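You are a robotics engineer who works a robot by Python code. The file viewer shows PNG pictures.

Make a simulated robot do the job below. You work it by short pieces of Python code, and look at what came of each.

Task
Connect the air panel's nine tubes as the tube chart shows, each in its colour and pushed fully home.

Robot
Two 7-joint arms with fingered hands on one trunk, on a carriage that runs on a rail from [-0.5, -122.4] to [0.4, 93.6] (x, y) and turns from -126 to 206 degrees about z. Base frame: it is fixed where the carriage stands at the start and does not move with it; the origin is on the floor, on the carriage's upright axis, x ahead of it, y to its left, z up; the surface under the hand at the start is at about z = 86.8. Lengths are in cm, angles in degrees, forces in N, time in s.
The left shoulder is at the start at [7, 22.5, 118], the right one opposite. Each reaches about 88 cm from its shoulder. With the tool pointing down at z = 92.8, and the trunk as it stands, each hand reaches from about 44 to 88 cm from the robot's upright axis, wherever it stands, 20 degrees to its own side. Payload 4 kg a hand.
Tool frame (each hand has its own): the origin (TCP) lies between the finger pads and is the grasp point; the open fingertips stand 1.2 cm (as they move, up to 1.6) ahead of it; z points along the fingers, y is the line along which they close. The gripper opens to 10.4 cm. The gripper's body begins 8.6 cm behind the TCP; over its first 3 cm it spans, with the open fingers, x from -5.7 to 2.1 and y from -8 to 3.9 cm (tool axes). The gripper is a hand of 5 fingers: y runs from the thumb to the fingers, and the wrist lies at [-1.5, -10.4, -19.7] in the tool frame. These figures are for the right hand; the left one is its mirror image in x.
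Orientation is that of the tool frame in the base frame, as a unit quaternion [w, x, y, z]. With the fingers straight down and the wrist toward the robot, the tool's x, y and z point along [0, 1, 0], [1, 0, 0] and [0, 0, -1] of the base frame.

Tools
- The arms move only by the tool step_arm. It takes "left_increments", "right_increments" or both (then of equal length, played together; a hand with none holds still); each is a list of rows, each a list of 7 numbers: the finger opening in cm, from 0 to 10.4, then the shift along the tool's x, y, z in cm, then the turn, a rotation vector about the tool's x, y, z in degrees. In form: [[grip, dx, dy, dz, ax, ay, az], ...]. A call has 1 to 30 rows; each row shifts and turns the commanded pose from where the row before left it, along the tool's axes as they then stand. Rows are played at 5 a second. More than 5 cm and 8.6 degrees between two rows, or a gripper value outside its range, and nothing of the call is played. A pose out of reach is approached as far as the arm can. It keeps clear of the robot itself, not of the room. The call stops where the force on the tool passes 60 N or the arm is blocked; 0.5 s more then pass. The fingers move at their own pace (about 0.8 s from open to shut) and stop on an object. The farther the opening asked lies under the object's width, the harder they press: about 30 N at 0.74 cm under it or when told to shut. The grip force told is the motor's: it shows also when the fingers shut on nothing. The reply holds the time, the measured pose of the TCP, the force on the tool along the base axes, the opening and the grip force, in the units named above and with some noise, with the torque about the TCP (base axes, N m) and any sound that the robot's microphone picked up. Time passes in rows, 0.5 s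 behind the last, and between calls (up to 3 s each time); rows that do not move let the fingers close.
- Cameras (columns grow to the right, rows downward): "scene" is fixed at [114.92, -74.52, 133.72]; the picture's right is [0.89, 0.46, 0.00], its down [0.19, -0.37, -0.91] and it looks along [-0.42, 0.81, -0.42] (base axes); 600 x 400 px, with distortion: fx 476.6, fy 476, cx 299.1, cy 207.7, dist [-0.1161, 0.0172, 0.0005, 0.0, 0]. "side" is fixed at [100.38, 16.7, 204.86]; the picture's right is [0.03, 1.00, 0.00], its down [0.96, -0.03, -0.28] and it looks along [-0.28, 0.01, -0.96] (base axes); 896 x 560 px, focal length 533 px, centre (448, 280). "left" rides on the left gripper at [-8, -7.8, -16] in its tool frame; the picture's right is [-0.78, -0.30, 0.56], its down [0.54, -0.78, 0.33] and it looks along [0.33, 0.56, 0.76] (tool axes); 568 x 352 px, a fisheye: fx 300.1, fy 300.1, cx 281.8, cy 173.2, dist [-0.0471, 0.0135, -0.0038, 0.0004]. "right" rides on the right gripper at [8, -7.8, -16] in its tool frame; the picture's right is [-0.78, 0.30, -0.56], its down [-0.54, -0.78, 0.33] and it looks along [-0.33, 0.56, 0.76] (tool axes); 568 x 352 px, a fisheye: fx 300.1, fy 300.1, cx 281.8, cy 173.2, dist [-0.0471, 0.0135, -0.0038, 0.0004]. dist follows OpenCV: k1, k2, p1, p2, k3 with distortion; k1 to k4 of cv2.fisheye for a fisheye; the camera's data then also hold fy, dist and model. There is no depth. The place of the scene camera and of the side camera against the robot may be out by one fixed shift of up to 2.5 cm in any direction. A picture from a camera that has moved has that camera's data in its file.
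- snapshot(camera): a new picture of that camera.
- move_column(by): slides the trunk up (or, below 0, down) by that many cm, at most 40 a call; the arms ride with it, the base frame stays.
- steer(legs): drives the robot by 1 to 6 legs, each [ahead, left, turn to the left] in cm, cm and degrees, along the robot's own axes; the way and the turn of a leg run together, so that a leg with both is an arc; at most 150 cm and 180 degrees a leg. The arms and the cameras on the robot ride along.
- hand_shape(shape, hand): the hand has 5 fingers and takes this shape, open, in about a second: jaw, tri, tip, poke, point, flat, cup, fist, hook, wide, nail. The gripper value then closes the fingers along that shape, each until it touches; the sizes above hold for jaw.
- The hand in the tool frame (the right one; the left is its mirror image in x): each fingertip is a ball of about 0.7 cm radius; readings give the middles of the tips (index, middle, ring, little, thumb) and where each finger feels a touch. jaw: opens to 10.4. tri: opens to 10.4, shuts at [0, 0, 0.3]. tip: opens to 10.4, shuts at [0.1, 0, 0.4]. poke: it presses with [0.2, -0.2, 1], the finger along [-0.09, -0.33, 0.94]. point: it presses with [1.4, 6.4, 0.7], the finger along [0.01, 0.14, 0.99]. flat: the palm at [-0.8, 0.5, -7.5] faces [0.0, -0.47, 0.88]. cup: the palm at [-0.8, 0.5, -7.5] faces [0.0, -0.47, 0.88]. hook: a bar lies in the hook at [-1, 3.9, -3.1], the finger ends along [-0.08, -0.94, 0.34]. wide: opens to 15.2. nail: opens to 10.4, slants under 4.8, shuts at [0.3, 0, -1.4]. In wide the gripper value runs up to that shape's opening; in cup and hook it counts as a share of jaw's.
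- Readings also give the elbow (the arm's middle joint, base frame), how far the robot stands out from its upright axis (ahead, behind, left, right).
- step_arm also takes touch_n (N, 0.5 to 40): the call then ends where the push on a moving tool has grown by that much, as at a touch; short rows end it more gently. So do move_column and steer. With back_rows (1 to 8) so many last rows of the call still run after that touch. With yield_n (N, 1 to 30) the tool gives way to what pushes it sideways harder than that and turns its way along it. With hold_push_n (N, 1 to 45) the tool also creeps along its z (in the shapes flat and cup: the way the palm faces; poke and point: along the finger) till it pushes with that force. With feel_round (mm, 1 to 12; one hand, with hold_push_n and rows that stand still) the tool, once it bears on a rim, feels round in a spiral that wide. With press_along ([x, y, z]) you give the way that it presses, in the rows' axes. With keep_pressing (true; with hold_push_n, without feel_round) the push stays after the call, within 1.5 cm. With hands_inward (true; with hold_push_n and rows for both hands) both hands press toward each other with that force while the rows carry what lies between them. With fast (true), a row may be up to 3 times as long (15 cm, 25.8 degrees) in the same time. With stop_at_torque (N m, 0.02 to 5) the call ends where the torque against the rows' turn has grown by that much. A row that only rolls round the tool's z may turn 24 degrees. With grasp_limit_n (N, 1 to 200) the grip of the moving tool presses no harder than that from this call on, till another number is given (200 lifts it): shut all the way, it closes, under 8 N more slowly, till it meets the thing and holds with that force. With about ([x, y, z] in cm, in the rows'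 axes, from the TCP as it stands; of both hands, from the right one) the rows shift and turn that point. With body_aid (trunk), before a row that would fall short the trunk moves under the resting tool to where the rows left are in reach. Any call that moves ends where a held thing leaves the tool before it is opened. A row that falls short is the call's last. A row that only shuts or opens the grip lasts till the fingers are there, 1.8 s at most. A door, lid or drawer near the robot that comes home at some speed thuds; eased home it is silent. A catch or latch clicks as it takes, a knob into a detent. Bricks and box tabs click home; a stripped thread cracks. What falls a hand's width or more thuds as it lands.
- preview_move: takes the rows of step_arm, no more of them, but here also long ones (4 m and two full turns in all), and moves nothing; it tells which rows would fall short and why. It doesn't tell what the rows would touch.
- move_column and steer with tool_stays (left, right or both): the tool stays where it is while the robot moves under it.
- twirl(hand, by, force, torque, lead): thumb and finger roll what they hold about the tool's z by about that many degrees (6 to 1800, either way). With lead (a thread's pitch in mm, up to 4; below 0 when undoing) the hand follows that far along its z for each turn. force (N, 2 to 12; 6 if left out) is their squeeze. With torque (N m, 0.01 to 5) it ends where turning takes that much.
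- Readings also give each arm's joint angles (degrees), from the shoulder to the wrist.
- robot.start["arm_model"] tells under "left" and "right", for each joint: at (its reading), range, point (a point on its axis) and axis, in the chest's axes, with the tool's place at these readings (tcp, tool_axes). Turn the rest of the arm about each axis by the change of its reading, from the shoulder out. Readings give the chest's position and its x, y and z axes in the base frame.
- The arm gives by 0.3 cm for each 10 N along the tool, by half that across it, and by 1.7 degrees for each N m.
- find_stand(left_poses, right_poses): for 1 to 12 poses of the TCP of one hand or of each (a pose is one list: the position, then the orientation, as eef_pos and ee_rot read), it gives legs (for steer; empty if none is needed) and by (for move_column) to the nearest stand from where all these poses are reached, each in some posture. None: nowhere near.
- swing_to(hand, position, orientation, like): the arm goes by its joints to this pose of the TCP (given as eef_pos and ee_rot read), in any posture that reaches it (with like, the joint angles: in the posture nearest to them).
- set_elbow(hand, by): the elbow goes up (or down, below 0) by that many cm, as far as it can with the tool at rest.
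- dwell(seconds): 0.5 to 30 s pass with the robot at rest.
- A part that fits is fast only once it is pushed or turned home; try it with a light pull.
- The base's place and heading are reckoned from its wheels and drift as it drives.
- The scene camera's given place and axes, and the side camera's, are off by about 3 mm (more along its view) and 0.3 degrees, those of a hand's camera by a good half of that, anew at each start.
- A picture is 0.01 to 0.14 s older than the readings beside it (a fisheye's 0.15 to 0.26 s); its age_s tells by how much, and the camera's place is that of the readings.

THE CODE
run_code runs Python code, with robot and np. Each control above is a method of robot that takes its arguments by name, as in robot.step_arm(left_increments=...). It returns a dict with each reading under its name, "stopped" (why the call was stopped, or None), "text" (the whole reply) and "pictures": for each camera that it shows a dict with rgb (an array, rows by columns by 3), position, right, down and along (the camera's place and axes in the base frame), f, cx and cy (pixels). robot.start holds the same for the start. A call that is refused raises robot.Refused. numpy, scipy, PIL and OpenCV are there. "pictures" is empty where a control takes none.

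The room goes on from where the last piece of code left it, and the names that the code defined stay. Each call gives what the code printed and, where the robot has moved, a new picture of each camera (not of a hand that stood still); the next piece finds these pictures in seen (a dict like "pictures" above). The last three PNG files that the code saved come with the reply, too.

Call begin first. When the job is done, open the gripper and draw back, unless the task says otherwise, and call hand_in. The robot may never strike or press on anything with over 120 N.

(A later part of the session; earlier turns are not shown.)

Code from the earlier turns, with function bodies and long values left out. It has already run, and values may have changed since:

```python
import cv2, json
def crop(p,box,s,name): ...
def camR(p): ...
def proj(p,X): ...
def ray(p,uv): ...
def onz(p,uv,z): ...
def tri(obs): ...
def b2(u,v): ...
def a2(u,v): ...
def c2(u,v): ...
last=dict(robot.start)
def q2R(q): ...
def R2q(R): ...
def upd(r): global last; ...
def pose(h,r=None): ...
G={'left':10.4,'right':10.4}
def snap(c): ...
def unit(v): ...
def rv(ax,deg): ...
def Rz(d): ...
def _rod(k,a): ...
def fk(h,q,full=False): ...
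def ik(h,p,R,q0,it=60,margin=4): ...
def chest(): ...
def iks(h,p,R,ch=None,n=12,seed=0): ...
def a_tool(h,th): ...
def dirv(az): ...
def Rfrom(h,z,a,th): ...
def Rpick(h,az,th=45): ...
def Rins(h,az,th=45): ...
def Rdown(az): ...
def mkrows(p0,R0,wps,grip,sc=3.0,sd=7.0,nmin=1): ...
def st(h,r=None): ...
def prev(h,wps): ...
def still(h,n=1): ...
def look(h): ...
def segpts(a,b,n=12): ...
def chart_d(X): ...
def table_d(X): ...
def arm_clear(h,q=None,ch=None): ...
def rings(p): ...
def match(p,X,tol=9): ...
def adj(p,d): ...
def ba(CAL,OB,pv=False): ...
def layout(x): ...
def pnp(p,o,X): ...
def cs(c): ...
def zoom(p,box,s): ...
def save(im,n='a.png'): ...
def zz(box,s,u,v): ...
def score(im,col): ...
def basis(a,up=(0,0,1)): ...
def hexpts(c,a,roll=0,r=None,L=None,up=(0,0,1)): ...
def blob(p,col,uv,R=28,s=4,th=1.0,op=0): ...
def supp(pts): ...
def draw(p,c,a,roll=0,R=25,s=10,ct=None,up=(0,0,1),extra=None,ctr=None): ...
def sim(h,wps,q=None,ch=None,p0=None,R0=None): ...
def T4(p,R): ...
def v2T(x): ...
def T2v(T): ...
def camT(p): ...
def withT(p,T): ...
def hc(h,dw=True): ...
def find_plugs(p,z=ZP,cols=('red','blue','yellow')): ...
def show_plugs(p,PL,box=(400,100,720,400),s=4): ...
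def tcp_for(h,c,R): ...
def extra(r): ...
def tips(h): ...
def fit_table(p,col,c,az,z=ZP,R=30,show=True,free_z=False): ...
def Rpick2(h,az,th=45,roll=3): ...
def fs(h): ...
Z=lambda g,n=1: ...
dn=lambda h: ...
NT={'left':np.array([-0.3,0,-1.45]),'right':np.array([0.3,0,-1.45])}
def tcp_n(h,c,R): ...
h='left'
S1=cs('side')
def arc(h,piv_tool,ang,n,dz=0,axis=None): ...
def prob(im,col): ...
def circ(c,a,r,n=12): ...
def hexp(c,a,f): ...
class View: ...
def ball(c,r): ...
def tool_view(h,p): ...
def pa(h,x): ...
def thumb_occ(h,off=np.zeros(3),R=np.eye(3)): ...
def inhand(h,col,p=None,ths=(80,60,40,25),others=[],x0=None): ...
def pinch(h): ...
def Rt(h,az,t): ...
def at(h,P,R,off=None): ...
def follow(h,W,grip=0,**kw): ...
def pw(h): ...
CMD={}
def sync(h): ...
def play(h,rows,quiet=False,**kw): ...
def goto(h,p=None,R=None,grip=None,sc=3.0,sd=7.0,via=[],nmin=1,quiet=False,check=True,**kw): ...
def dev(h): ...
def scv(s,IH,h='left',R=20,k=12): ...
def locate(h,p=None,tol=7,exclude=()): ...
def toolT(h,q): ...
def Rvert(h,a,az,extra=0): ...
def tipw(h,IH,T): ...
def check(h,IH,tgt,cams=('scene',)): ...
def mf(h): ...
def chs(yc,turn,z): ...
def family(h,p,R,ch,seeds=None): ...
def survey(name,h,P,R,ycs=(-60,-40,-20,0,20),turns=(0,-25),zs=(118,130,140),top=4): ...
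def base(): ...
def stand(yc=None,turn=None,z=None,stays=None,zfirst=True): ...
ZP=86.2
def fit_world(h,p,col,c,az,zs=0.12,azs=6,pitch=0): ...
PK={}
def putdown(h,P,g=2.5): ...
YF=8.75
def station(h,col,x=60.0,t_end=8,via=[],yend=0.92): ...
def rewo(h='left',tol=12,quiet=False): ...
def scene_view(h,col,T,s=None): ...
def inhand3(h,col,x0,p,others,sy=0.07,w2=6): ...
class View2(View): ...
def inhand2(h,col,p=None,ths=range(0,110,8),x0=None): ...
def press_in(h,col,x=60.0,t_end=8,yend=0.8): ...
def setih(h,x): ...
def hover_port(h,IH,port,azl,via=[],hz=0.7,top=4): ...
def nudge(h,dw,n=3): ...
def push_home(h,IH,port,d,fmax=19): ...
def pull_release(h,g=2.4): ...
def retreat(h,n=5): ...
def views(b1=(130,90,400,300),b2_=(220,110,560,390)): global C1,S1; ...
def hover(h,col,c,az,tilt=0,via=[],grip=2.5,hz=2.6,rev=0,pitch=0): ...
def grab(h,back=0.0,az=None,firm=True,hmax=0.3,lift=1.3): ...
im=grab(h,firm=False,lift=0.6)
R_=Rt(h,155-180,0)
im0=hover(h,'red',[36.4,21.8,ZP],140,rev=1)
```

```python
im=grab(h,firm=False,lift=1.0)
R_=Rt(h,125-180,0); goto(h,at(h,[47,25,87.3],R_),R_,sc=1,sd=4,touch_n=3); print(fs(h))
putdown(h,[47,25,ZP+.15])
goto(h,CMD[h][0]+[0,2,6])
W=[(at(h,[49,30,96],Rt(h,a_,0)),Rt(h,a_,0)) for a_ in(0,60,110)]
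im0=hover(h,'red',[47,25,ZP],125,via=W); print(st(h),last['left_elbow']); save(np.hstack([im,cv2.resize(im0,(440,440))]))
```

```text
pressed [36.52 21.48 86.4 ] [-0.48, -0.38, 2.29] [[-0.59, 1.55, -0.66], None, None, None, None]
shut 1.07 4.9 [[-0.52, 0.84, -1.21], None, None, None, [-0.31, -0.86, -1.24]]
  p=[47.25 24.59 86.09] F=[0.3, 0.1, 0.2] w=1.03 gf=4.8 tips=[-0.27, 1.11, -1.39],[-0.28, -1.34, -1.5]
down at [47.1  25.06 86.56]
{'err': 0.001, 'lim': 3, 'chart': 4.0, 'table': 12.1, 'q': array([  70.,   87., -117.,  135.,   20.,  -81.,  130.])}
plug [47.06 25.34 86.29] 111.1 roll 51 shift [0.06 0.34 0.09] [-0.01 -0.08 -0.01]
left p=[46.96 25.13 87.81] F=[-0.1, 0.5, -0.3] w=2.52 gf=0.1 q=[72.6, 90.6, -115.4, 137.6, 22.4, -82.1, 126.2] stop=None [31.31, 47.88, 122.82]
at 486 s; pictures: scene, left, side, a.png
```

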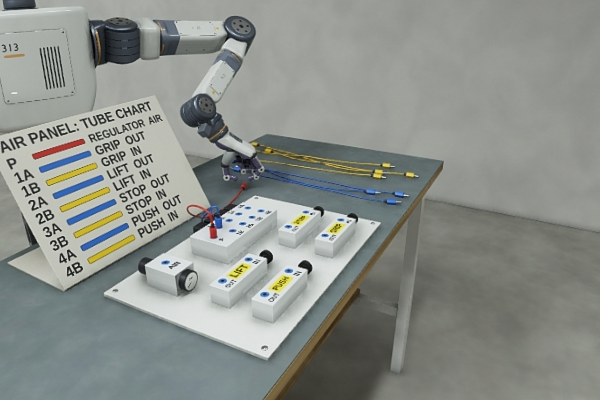

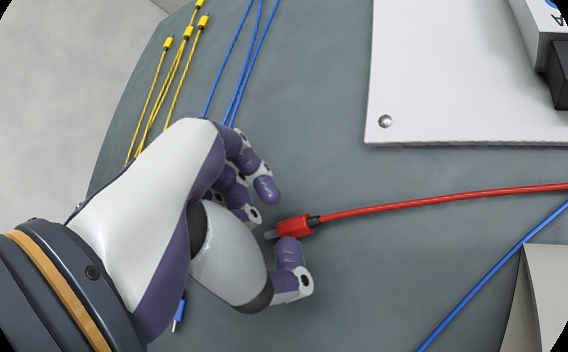

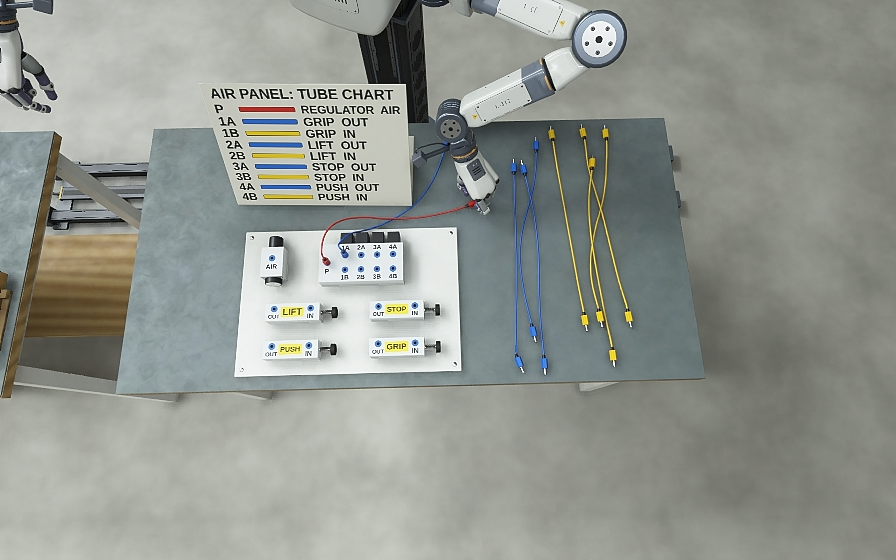

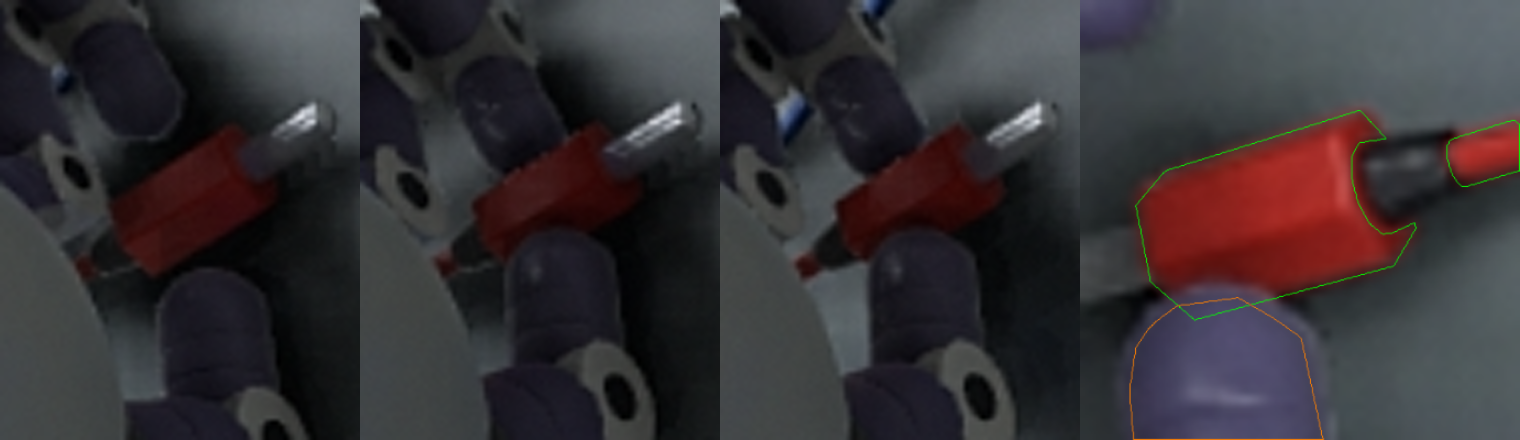

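```python
def station(h,col,x=60.0,t_end=15,via=[],d_end=1.2):
    R1=Rt(h,90,-22); R2=Rt(h,90,t_end); off=NT[h]
    goto(h,at(h,[x,YF+2.4,93],R1,off),R1,via=via,sc=2,sd=6)
    goto(h,at(h,[x,YF+1.6,91.3],R1,off),R1,sc=1); rewo(h); play(h,Z(0,2),grasp_limit_n=5,quiet=True)
    r=goto(h,at(h,[x,YF+1.35,89.15],R1,off),R1,via=[(at(h,[x,YF+1.4,90.6],R1,off),R1)],sc=0.2,touch_n=6,quiet=True); print(' down',pw(h),last[h+'_ft_force'],r['stopped'])
    if r['stopped']: raise RuntimeError('station stop')
    r=goto(h,at(h,[x,YF+d_end,89.0],R2,off),R2,sc=0.2,sd=3,touch_n=5,quiet=True); print(' lean',pw(h),mf(h),r['stopped'])
    I=inhand2(h,col,ths=range(8,70,6)); print(' at wall',I['x'])
    for k in range(3):
        if I['x'][3]<27 or np.linalg.norm(mf(h))>3: break
        goto(h,CMD[h][0]+[0,-0.13,0],sc=0.07); I=inhand2(h,col,ths=range(8,70,6)); print(' more',pw(h),mf(h),I['x'])
    play(h,Z(0,3),grasp_limit_n=12,quiet=True); goto(h,CMD[h][0]+[0,1.0,0.4],sc=0.5);  play(h,Z(0,3),grasp_limit_n=22,quiet=True)
    R3=Rt(h,90,-10); goto(h,at(h,[x+1,YF+4.5,95.5],R3),R3,via=[(CMD[h][0]+[0,1.5,2],CMD[h][1])],sc=1.5,sd=5)
    IH=inhand2(h,col,ths=range(8,70,6)); print(' inhand',IH['x'],IH['tip'],last[h+'_grip_width'],last.get(h+'_touch')); IH['wall']=I['img']; return IH
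im=grab(h,back=-0.1); IH=inhand2(h,'red'); print(IH['x'])
save(np.hstack([im,cv2.resize(IH['img'],(440,440))]),'b.png')
if 0.45<last['left_grip_width']<0.85 and abs(IH['x'][1])<0.3:
    R_=Rt(h,95,-15)
    IH=station(h,'red',via=[(CMD[h][0]+[0.5,-1,4],CMD[h][1]),(at(h,[57,20,94],R_),R_)])
    save(np.hstack([IH['wall'],IH['img'],scv(cs('scene'),IH)]))
```

```text
pressed [47.04 25.67 86.4 ] [0.4, 0.02, 2.3] [[-0.65, 1.6, -0.69], None, None, None, None]
shut 1.1 5.2 [[-0.41, 0.98, -1.18], None, None, None, [-0.3, -0.74, -1.32]]
9 0.89 9.4 [[-0.26, 0.61, -1.49], None, None, None, [-0.2, -0.97, -1.3]]
14 0.79 14.1 [[-0.34, 0.53, -1.53], None, None, None, [-0.23, -0.82, -1.37]]
18 0.64 17.8 [[-0.46, 0.52, -1.47], None, None, None, [-0.48, -0.77, -1.42]]
[-0.23 -0.03  0.06 97.55 -6.28 12.98]
rewo n 11 e 0.09 d [ 0.03  0.08 -0.05] dev [-0.08  0.04 -0.19] WO [-0.11  0.12 -0.4 ]
 down [59.84 10.01 89.14] [0.1, -0.2, -0.8] None
 lean [59.75  9.89 89.  ] [0.92 2.13 1.51] None
 at wall [  0.05   0.3    0.12   0.3    2.38 -14.71]
  >> ['stopped in row 2 (left hand): the held thing left the tool; the commanded pose is now the measured one']
 inhand [ 0.23  0.47  0.09  3.14 -3.21 -7.54] [ 0.43 -0.1   1.32] 0.0 [None, [0.68, 0.07, -3.2], None, None, None]
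at 519 s; pictures: scene, left, side, b.png, a.png
```

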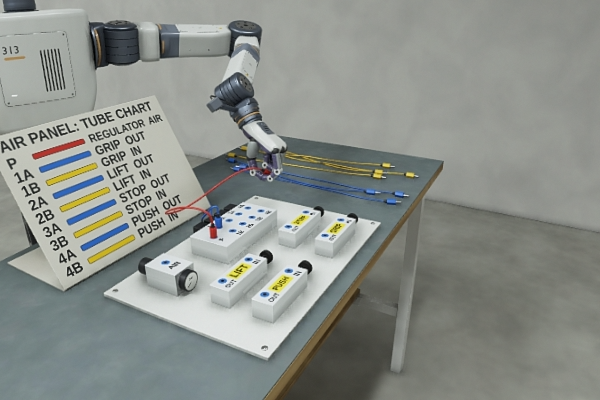

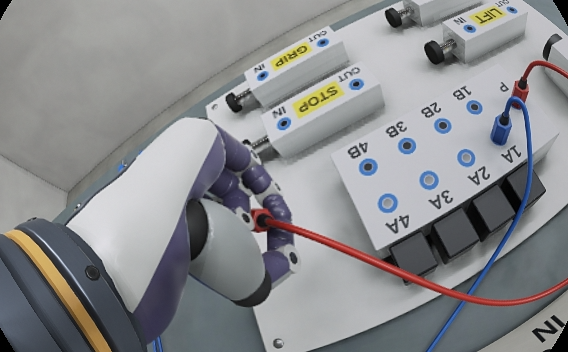

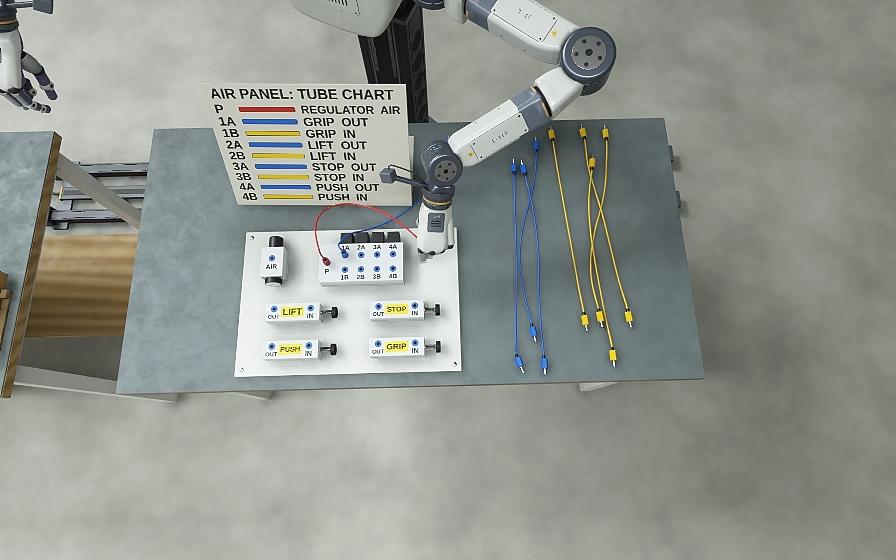

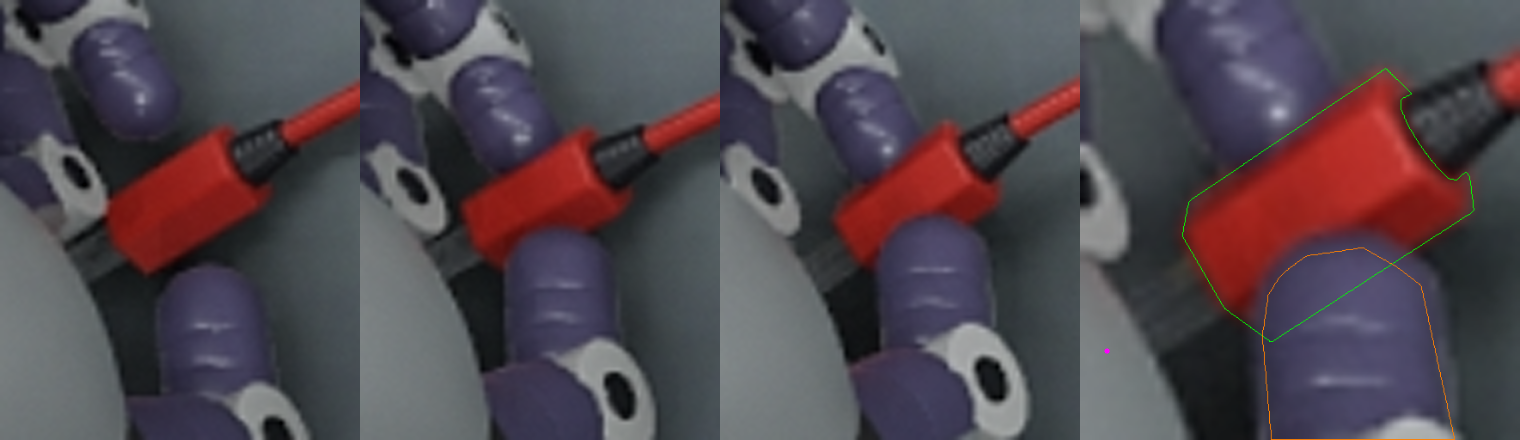

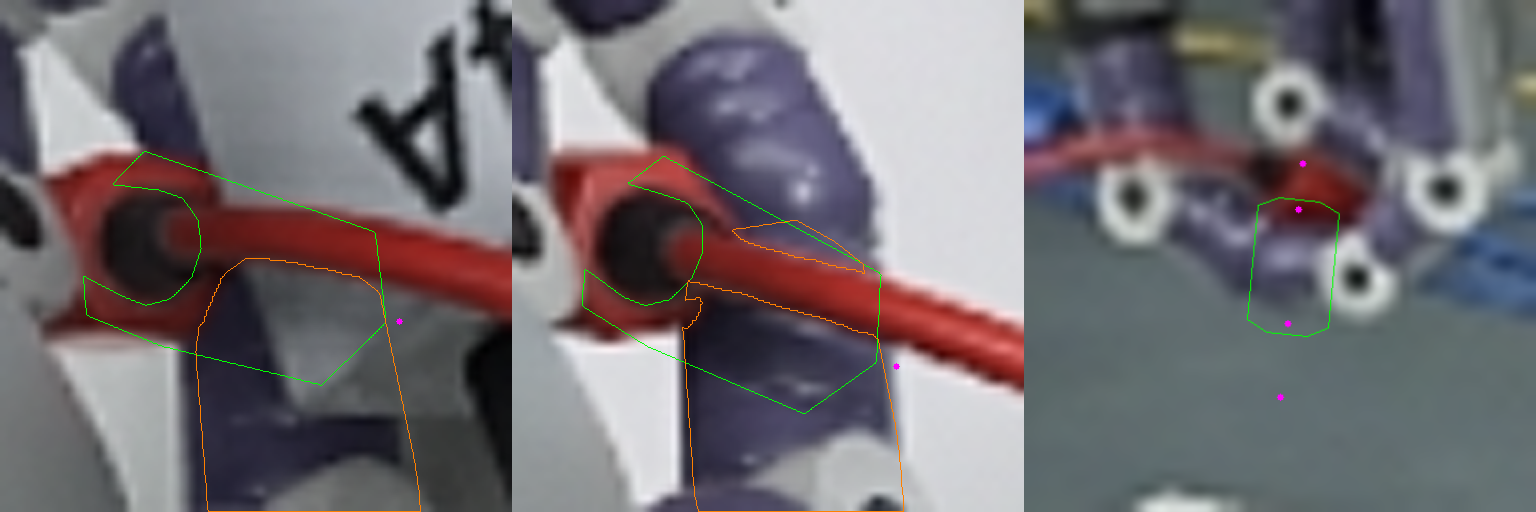

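```python
play(h,Z(0,1),grasp_limit_n=4,quiet=True)
R_=Rt(h,100,0)
goto(h,at(h,[48,24,87.0],R_),R_,via=[(at(h,[53,19,92],R_),R_),(at(h,[48,24,89.5],R_),R_)],sc=1,sd=4,touch_n=4); print(fs(h))
a=zoom(look(h),(200,140,380,300),3)
play(h,Z(1.2,2)+Z(2.2,2)+Z(3.2,3)); b=zoom(look(h),(200,140,380,300),3); print(fs(h),last.get('left_touch'))
save(np.hstack([a,b]))
```

```text
p=[48.13 24.1  85.95] F=[0.5, 0.3, -1.1] w=0.0 gf=4.0 tips=[-0.5, 0.37, -1.31],[-0.24, -0.66, -1.49]
  p=[48.12 24.09 85.96] F=[0.39, 0.25, 0.32] w=3.16 gf=0.0 tips=[-0.26, 2.25, -1.25],[-0.24, -2.36, -1.57] None
at 532 s; pictures: scene, left, side, a.png
```

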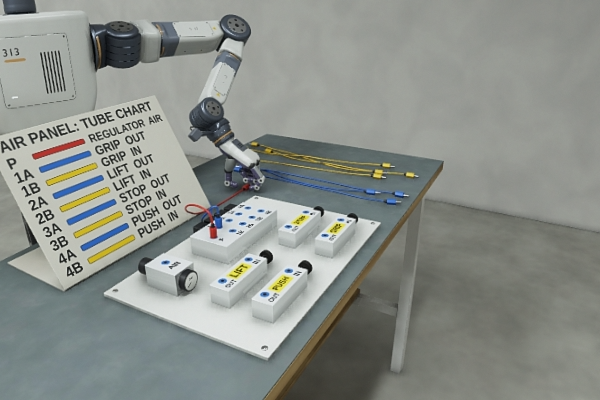

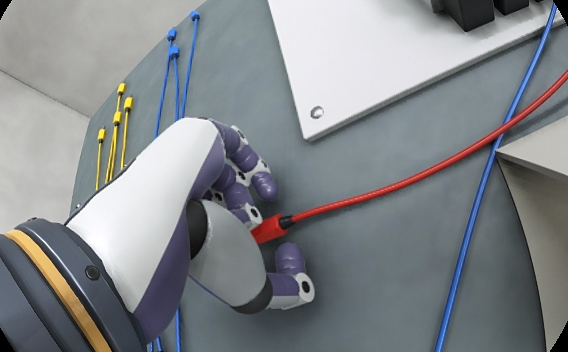

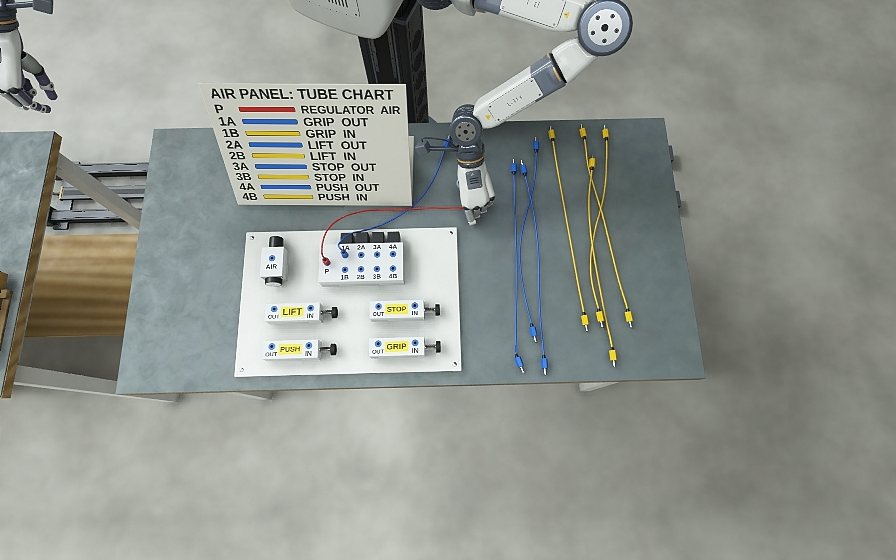

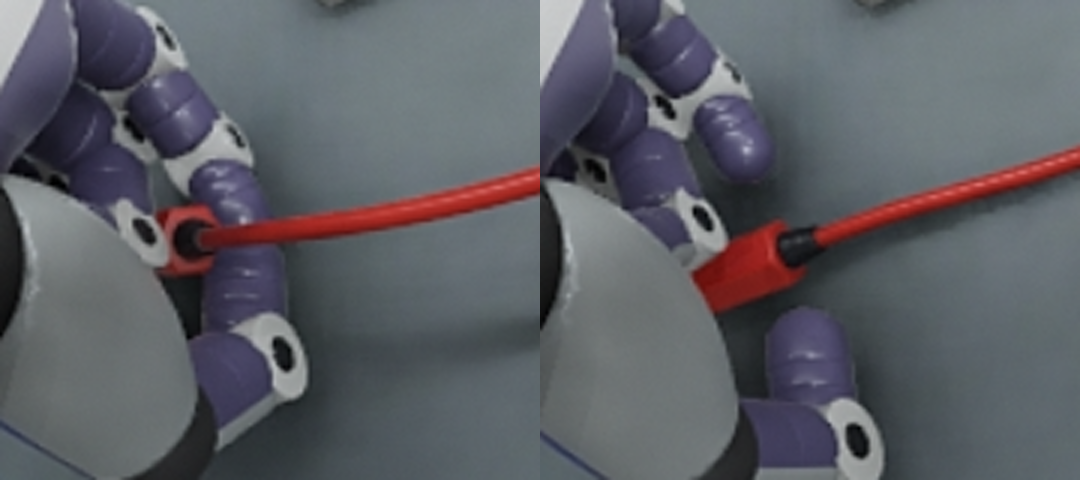

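```python
def station(h,col,x=60.0,t_end=14,via=[],x0=0.0,t0=-32):
    R1=Rt(h,90,t0); R2=Rt(h,90,t_end); off=NT[h]; s=1.72-x0; ims=[]
    def P_(phi): f=np.radians(phi); return np.array([x,YF+s*np.sin(f)+0.35*np.cos(f),90.36-(s*np.cos(f)-0.35*np.sin(f))])
    def stage(nm):
        I=inhand2(h,col,ths=range(8,108,8)); F=last[h+'_mean force']; print(' ',nm,pw(h),F,last[h+'_grip_width'],I['x']); ims.append(cv2.resize(I['img'],(320,320)))
        if last[h+'_grip_width']<0.35 or I['x'][1]>0.42: save(np.hstack(ims)); raise RuntimeError('plug is slipping')
        return I
    goto(h,at(h,[x,YF+3,93.5],R1,off),R1,via=via,sc=2,sd=6)
    goto(h,at(h,P_(66)+[0,0.5,0.9],R1,off),R1,sc=1); rewo(h); play(h,Z(0,2),grasp_limit_n=6,quiet=True)
    W=[(at(h,P_(f),R1,off),R1) for f in(66,56,46)]
    r=goto(h,*W[-1],via=W[:-1],sc=0.2,touch_n=5,quiet=True); I=stage('arc')
    Rm=Rt(h,90,-8); r=goto(h,at(h,P_(40),Rm,off),Rm,sc=0.2,sd=3,touch_n=5,quiet=True); I=stage('mid')
    r=goto(h,at(h,P_(34),R2,off),R2,sc=0.2,sd=3,touch_n=5,quiet=True); I=stage('lean')
    for k in range(3):
        if I['x'][3]<29 or np.linalg.norm(last[h+'_mean force'])>2.8 or I['x'][1]>0.3: break
        goto(h,CMD[h][0]+[0,-0.13,-0.03],sc=0.07); I=stage('more')
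    goto(h,CMD[h][0]+[0,0.9,0.4],sc=0.5); play(h,Z(0,3),grasp_limit_n=12,quiet=True); play(h,Z(0,3),grasp_limit_n=20,quiet=True)
    R3=Rt(h,90,-10); goto(h,at(h,[x+1,YF+4.5,95.5],R3),R3,via=[(CMD[h][0]+[0,1.5,2],CMD[h][1])],sc=1.5,sd=5)
    IH=inhand2(h,col,ths=range(8,70,6)); print(' inhand',IH['x'],IH['tip'],last[h+'_grip_width'],last.get(h+'_touch')); ims.append(cv2.resize(IH['img'],(320,320)))
    ims+=[ims[0]*0]*(-len(ims)%4); save(np.vstack([np.hstack(ims[i:i+4]) for i in range(0,len(ims),4)])); return IH
goto(h,CMD[h][0]+[0,0,3.5],grip=2.5); p=hc(h)
m=(prob(p['rgb'],'red')>.5).astype(np.uint8); m=cv2.morphologyEx(m,cv2.MORPH_OPEN,np.ones((9,9),np.uint8)); yy,xx=np.nonzero(m[150:,:350]); c=onz(p,[xx.mean(),yy.mean()+150],ZP)[0]; print(c)
im0=hover(h,'red',c,97); save(im0)
```

```text
[48.2  25.01 86.2 ]
{'err': 0.0, 'lim': 4, 'chart': 3.9, 'table': 12.2, 'q': array([  65.,   97., -111.,  134.,   12.,  -57.,  104.])}
plug [47.99 25.13 86.22] 90.8 roll -6 shift [-0.2   0.12  0.02] [-0.13 -0.13 -0.01]
at 535 s; pictures: scene, left, side, a.png
```

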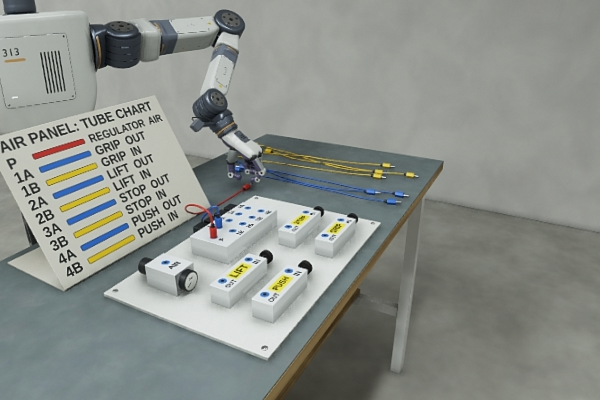

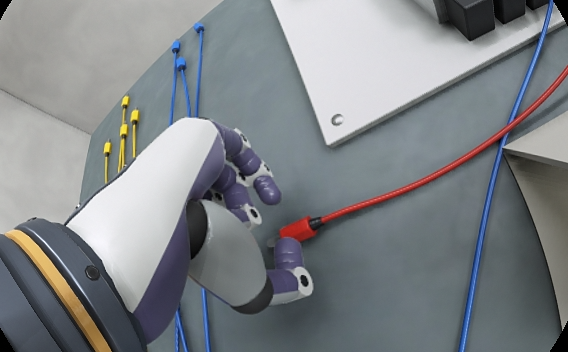

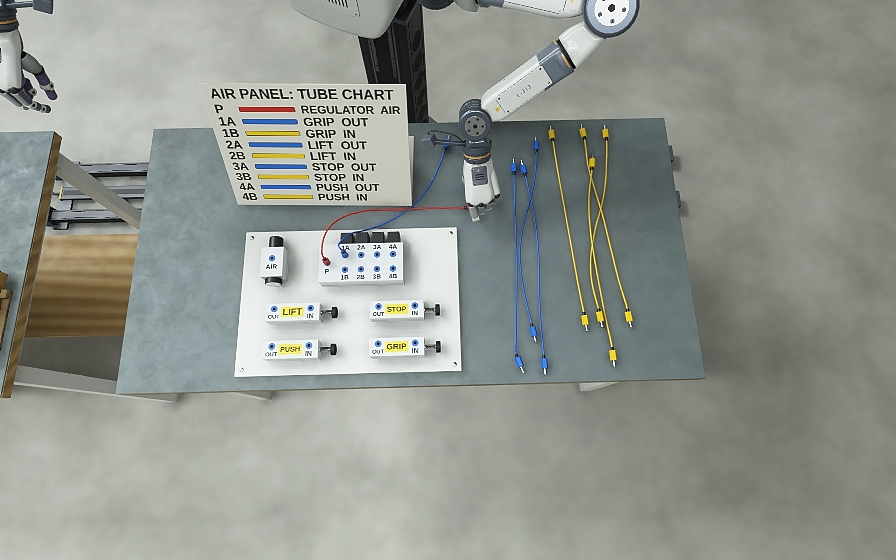

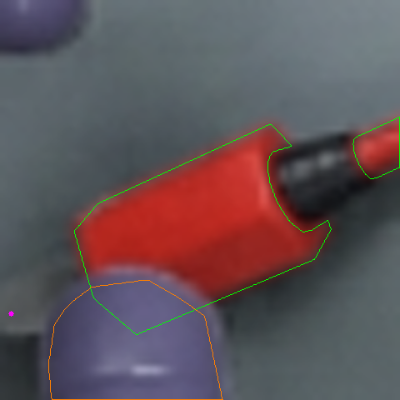

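```python
im=grab(h,back=0.05); IH=inhand2(h,'red'); print(IH['x'])
save(np.hstack([im,cv2.resize(IH['img'],(440,440))]),'b.png')
if 0.45<last['left_grip_width']<0.85 and abs(IH['x'][1])<0.3:
    R_=Rt(h,92,-20)
    IH=station(h,'red',via=[(CMD[h][0]+[0.5,-1,4],CMD[h][1]),(at(h,[57,20,94],R_),R_)],x0=IH['x'][0])
```

```text
pressed [48.22 25.21 86.33] [0.08, 0.34, 2.21] [[-0.63, 1.48, -0.71], None, None, None, None]
shut 1.07 5.1 [[-0.47, 0.86, -1.21], None, None, None, [-0.3, -0.84, -1.27]]
9 0.89 9.2 [[-0.3, 0.66, -1.44], None, None, None, [-0.18, -0.93, -1.3]]
14 0.81 13.8 [[-0.28, 0.52, -1.47], None, None, None, [-0.31, -0.92, -1.29]]
18 0.73 18.2 [[-0.47, 0.68, -1.45], None, None, None, [-0.27, -0.83, -1.42]]
[ 0.23 -0.21  0.14 94.66  2.91 13.9 ]
rewo n 9 e 0.09 d [ 0.03  0.05 -0.03] dev [ 0.12  0.15 -0.11] WO [-0.09  0.16 -0.44]
  arc [59.74 10.2  89.55] [0.12, 2.49, 1.57] 0.79 [ 0.09 -0.1   0.17 80.18 -4.09 14.83]
  mid [59.77 10.04 89.46] [-0.55, 1.09, 1.26] 0.71 [ 0.15  0.13  0.16 50.39 -2.35 -0.38]
  lean [59.81  9.84 89.26] [-0.29, 1.83, 0.3] 0.8 [  0.05   0.41   0.16  33.07   1.7  -15.61]
 inhand [ 0.24  0.29  0.25 43.55 -0.55  1.6 ] [1.88 0.07 0.44] 0.62 [[-0.39, 0.53, -1.45], None, None, None, [-0.17, -0.8, -1.52]]
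at 568 s; pictures: scene, left, side, b.png, a.png
```

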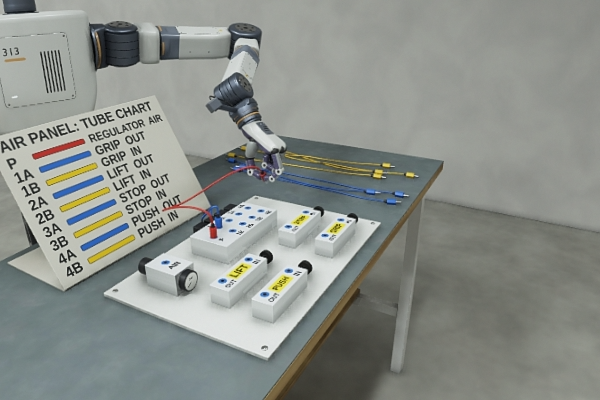

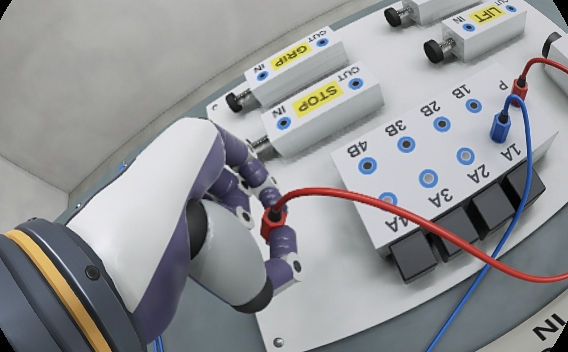

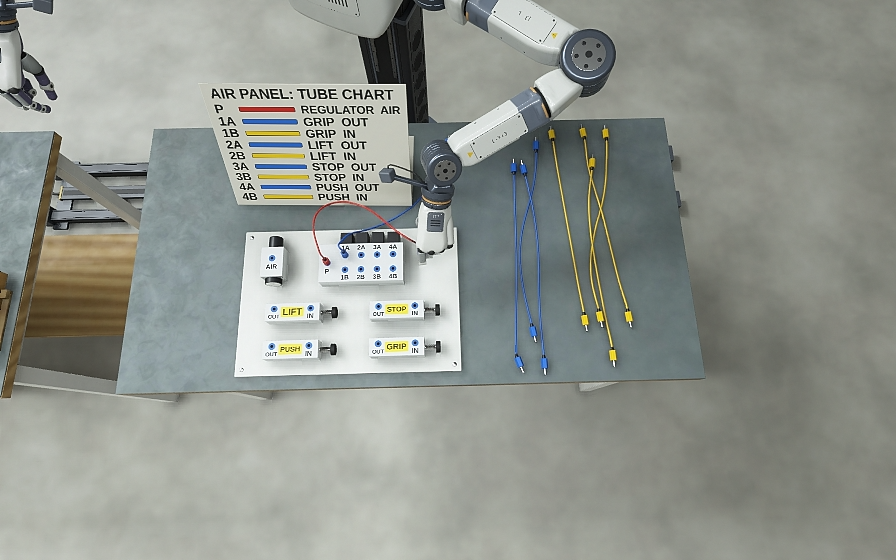

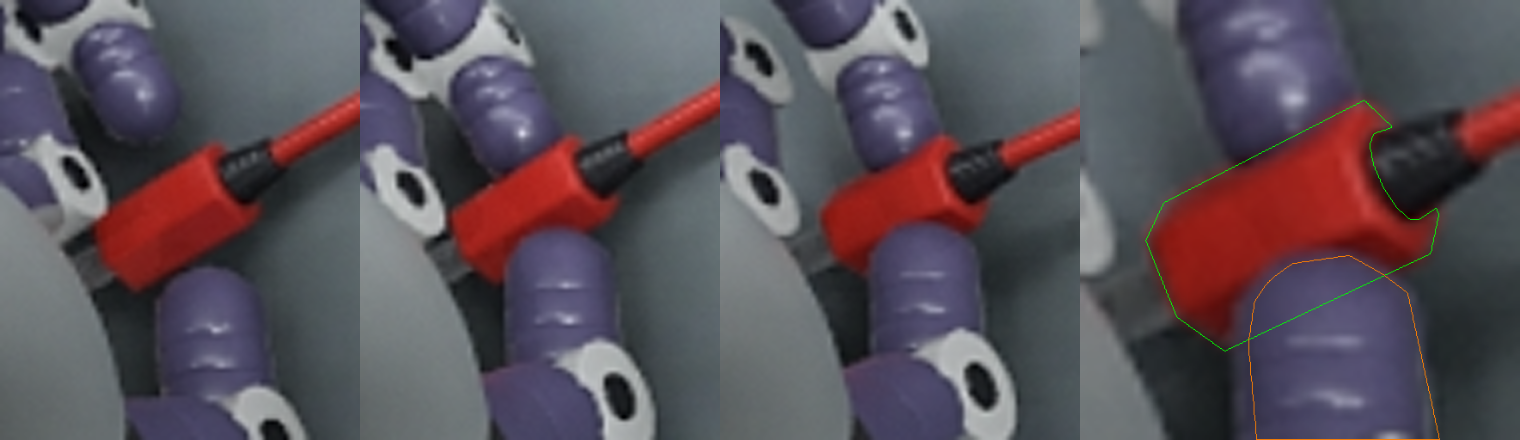

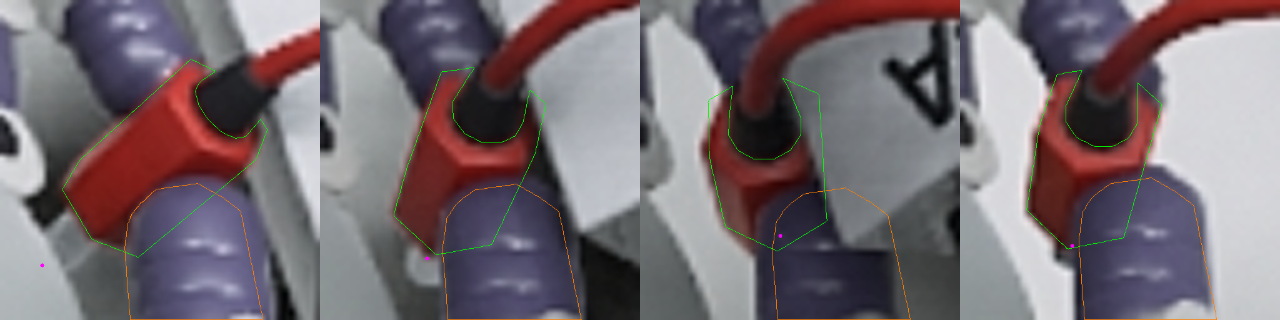

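```python
IH=setih(h,[0.22,0.27,0.18,43,-2,0])
V=[(at(h,[66,5,103],Rt(h,70,-25)),Rt(h,70,-25)),(at(h,[66,-12,104],Rt(h,45,-35)),Rt(h,45,-35)),(at(h,[63,-20,100],Rt(h,30,-40)),Rt(h,30,-40))]
d,im=hover_port(h,IH,'AIR',30,via=V); print(st(h)); save(im)
```

```text
{'err': 0.0, 'lim': 26, 'chart': 3.0, 'table': 11.5, 'q': array([ 64.,  30., -76.,  59., 124., -49., -18.])}
 n 1 d [0.06 0.05 1.16]
 n 1 d [ 0.11 -0.07  0.63] [-0.3, 0.1, -0.6] 0.59
left p=[ 60.35 -21.43  93.27] F=[-0.3, 0.1, -0.6] w=0.59 gf=20.1 q=[66.3, 30.9, -76.3, 62.0, 122.9, -49.6, -14.0] stop=None
at 578 s; pictures: scene, left, side, a.png
```

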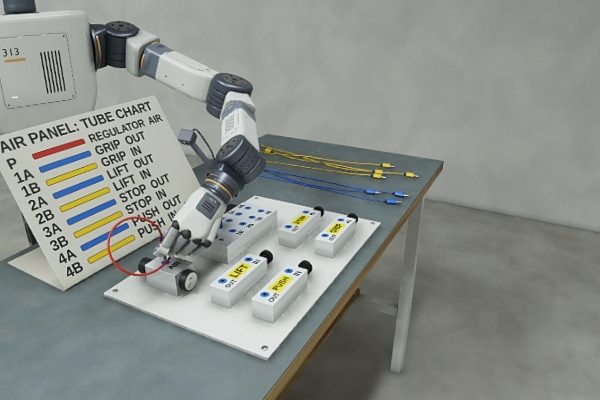

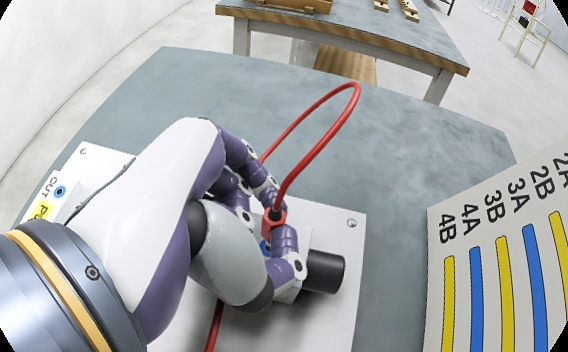

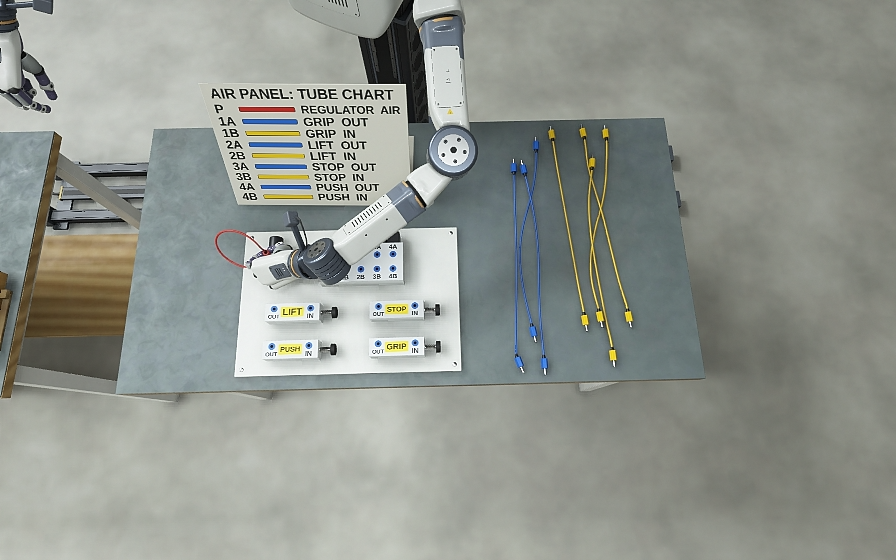

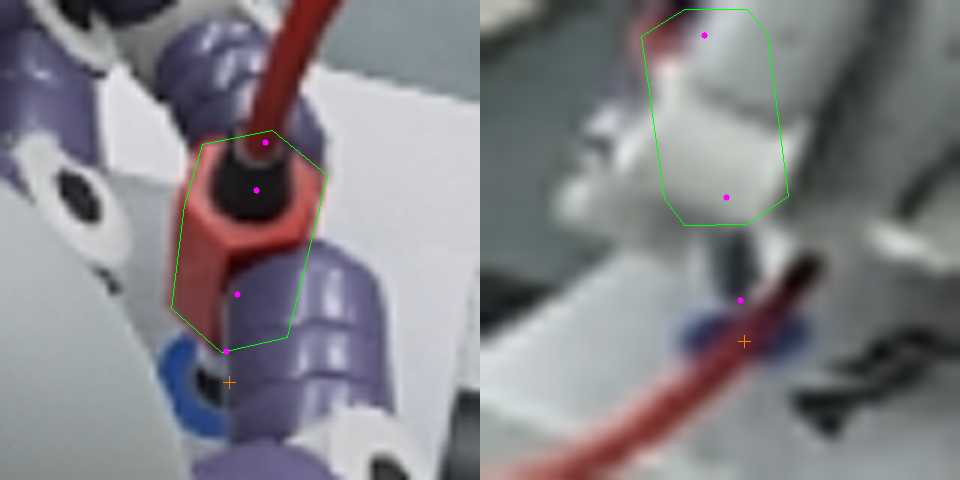

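```python
R_=Rvert(h,IH['a'],80)
goto(h,at(h,[61,-22,112],R_),R_,via=[(CMD[h][0]+[0,0,6],CMD[h][1])],sc=1.5,sd=4); print(st(h),arm_clear(h))
views((90,40,330,300),(200,150,440,330))
```

```text
left p=[ 60.88 -22.95 111.23] F=[-0.8, -0.6, 0.7] w=0.58 gf=19.6 q=[96.4, 40.9, -97.8, 103.3, 50.3, -44.5, 111.6] stop=None (9.6, 31.3)
at 581 s; pictures: scene, left, side, a.png, b.png
```

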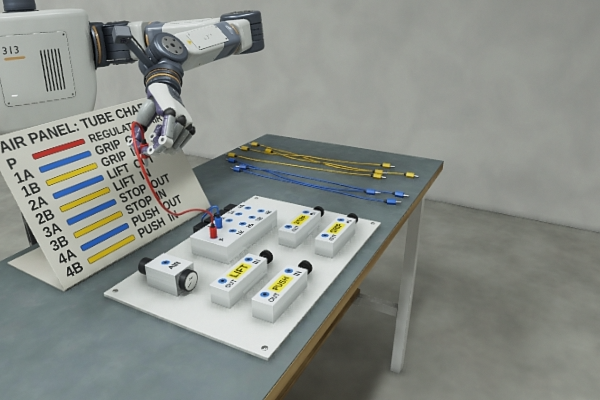

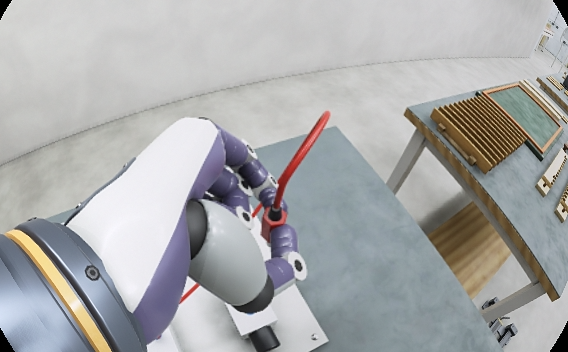

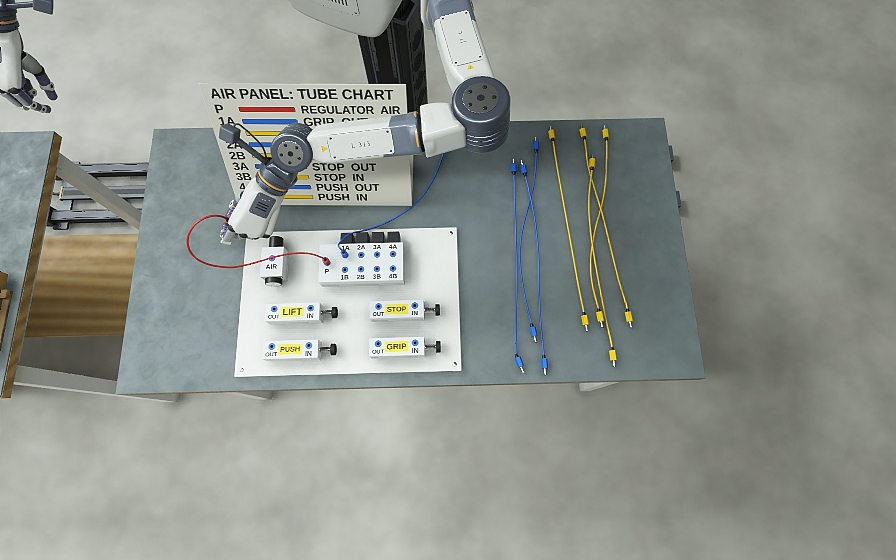

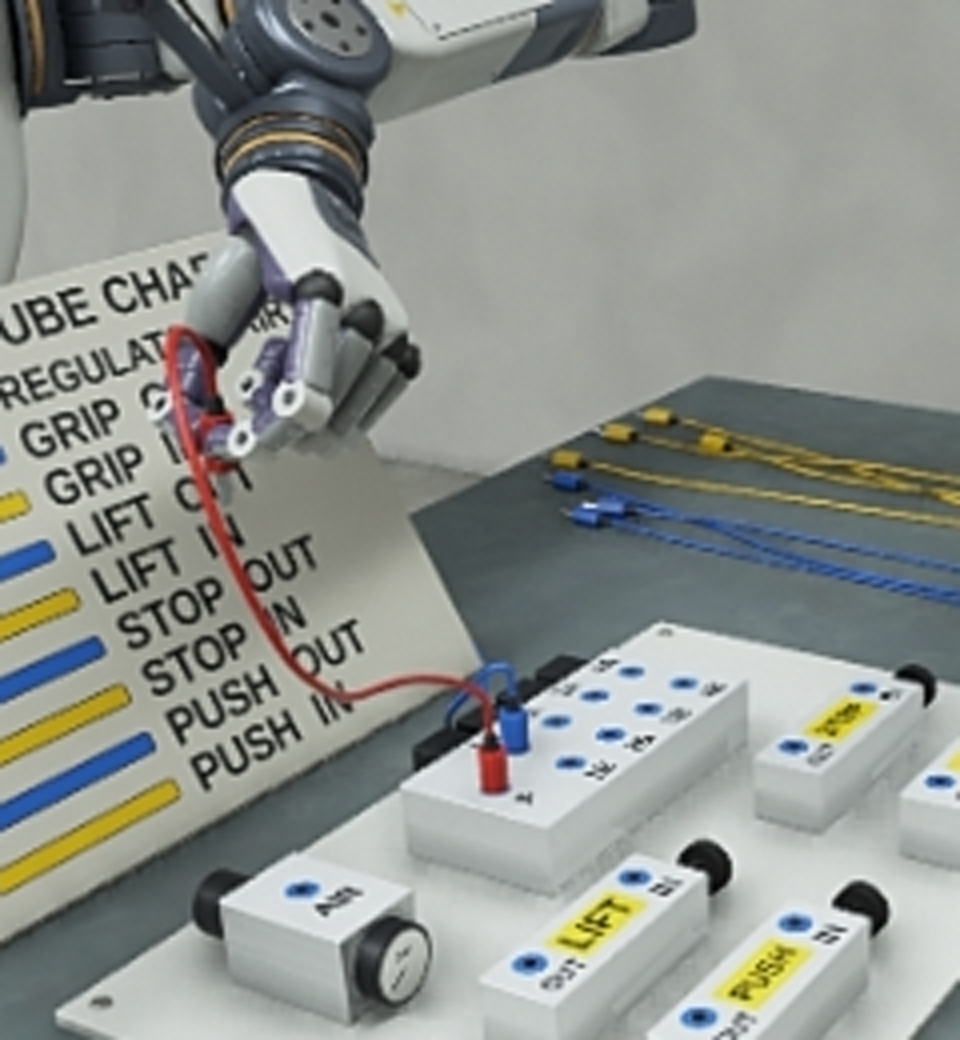

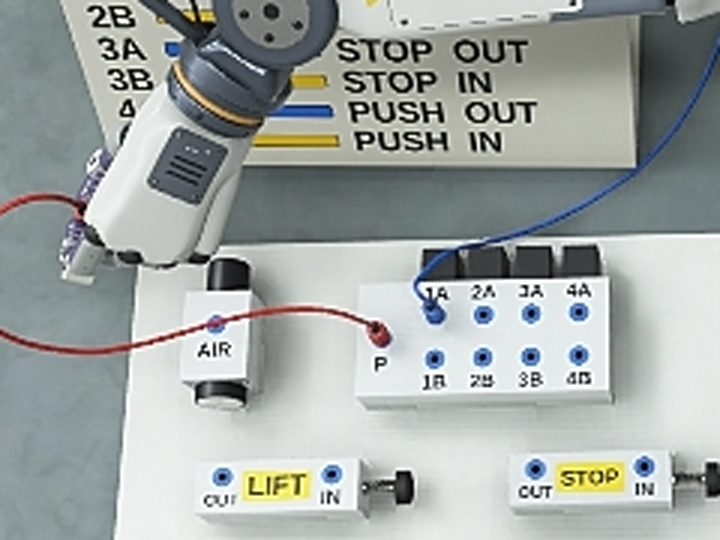

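```python
W=[(at(h,[53,-20,108],R_),R_),(at(h,[52,-21,95],R_),R_)]; print(sim(h,W))
goto(h,*W[1],via=W[:1],sc=1.5); a=zoom(cs('side'),(190,180,370,300),4)
d,im=hover_port(h,IH,'AIR',80,top=1.5); print(st(h)); save(im); save(np.hstack([a,zoom(cs('side'),(190,180,370,300),4)]),'b.png')
```

```text
{'err': 0.0, 'lim': 24, 'chart': 1.7, 'table': 14.4, 'q': array([  74.,   40., -101.,  113.,   13.,  -49.,  135.])}
{'err': 0.0, 'lim': 36, 'chart': 4.3, 'table': 11.4, 'q': array([  73.,   38., -101.,   94.,   17.,  -33.,  129.])}
 n 3 d [0.03 0.01 1.21]
 n 3 d [-0.07 -0.03  0.65] [1.2, 0.5, -0.5] 0.57
left p=[ 60.93 -21.73  93.42] F=[1.2, 0.5, -0.5] w=0.57 gf=19.9 q=[75.4, 39.2, -101.0, 96.2, 20.2, -34.2, 126.7] stop=None
at 589 s; pictures: scene, left, side, a.png, b.png
```

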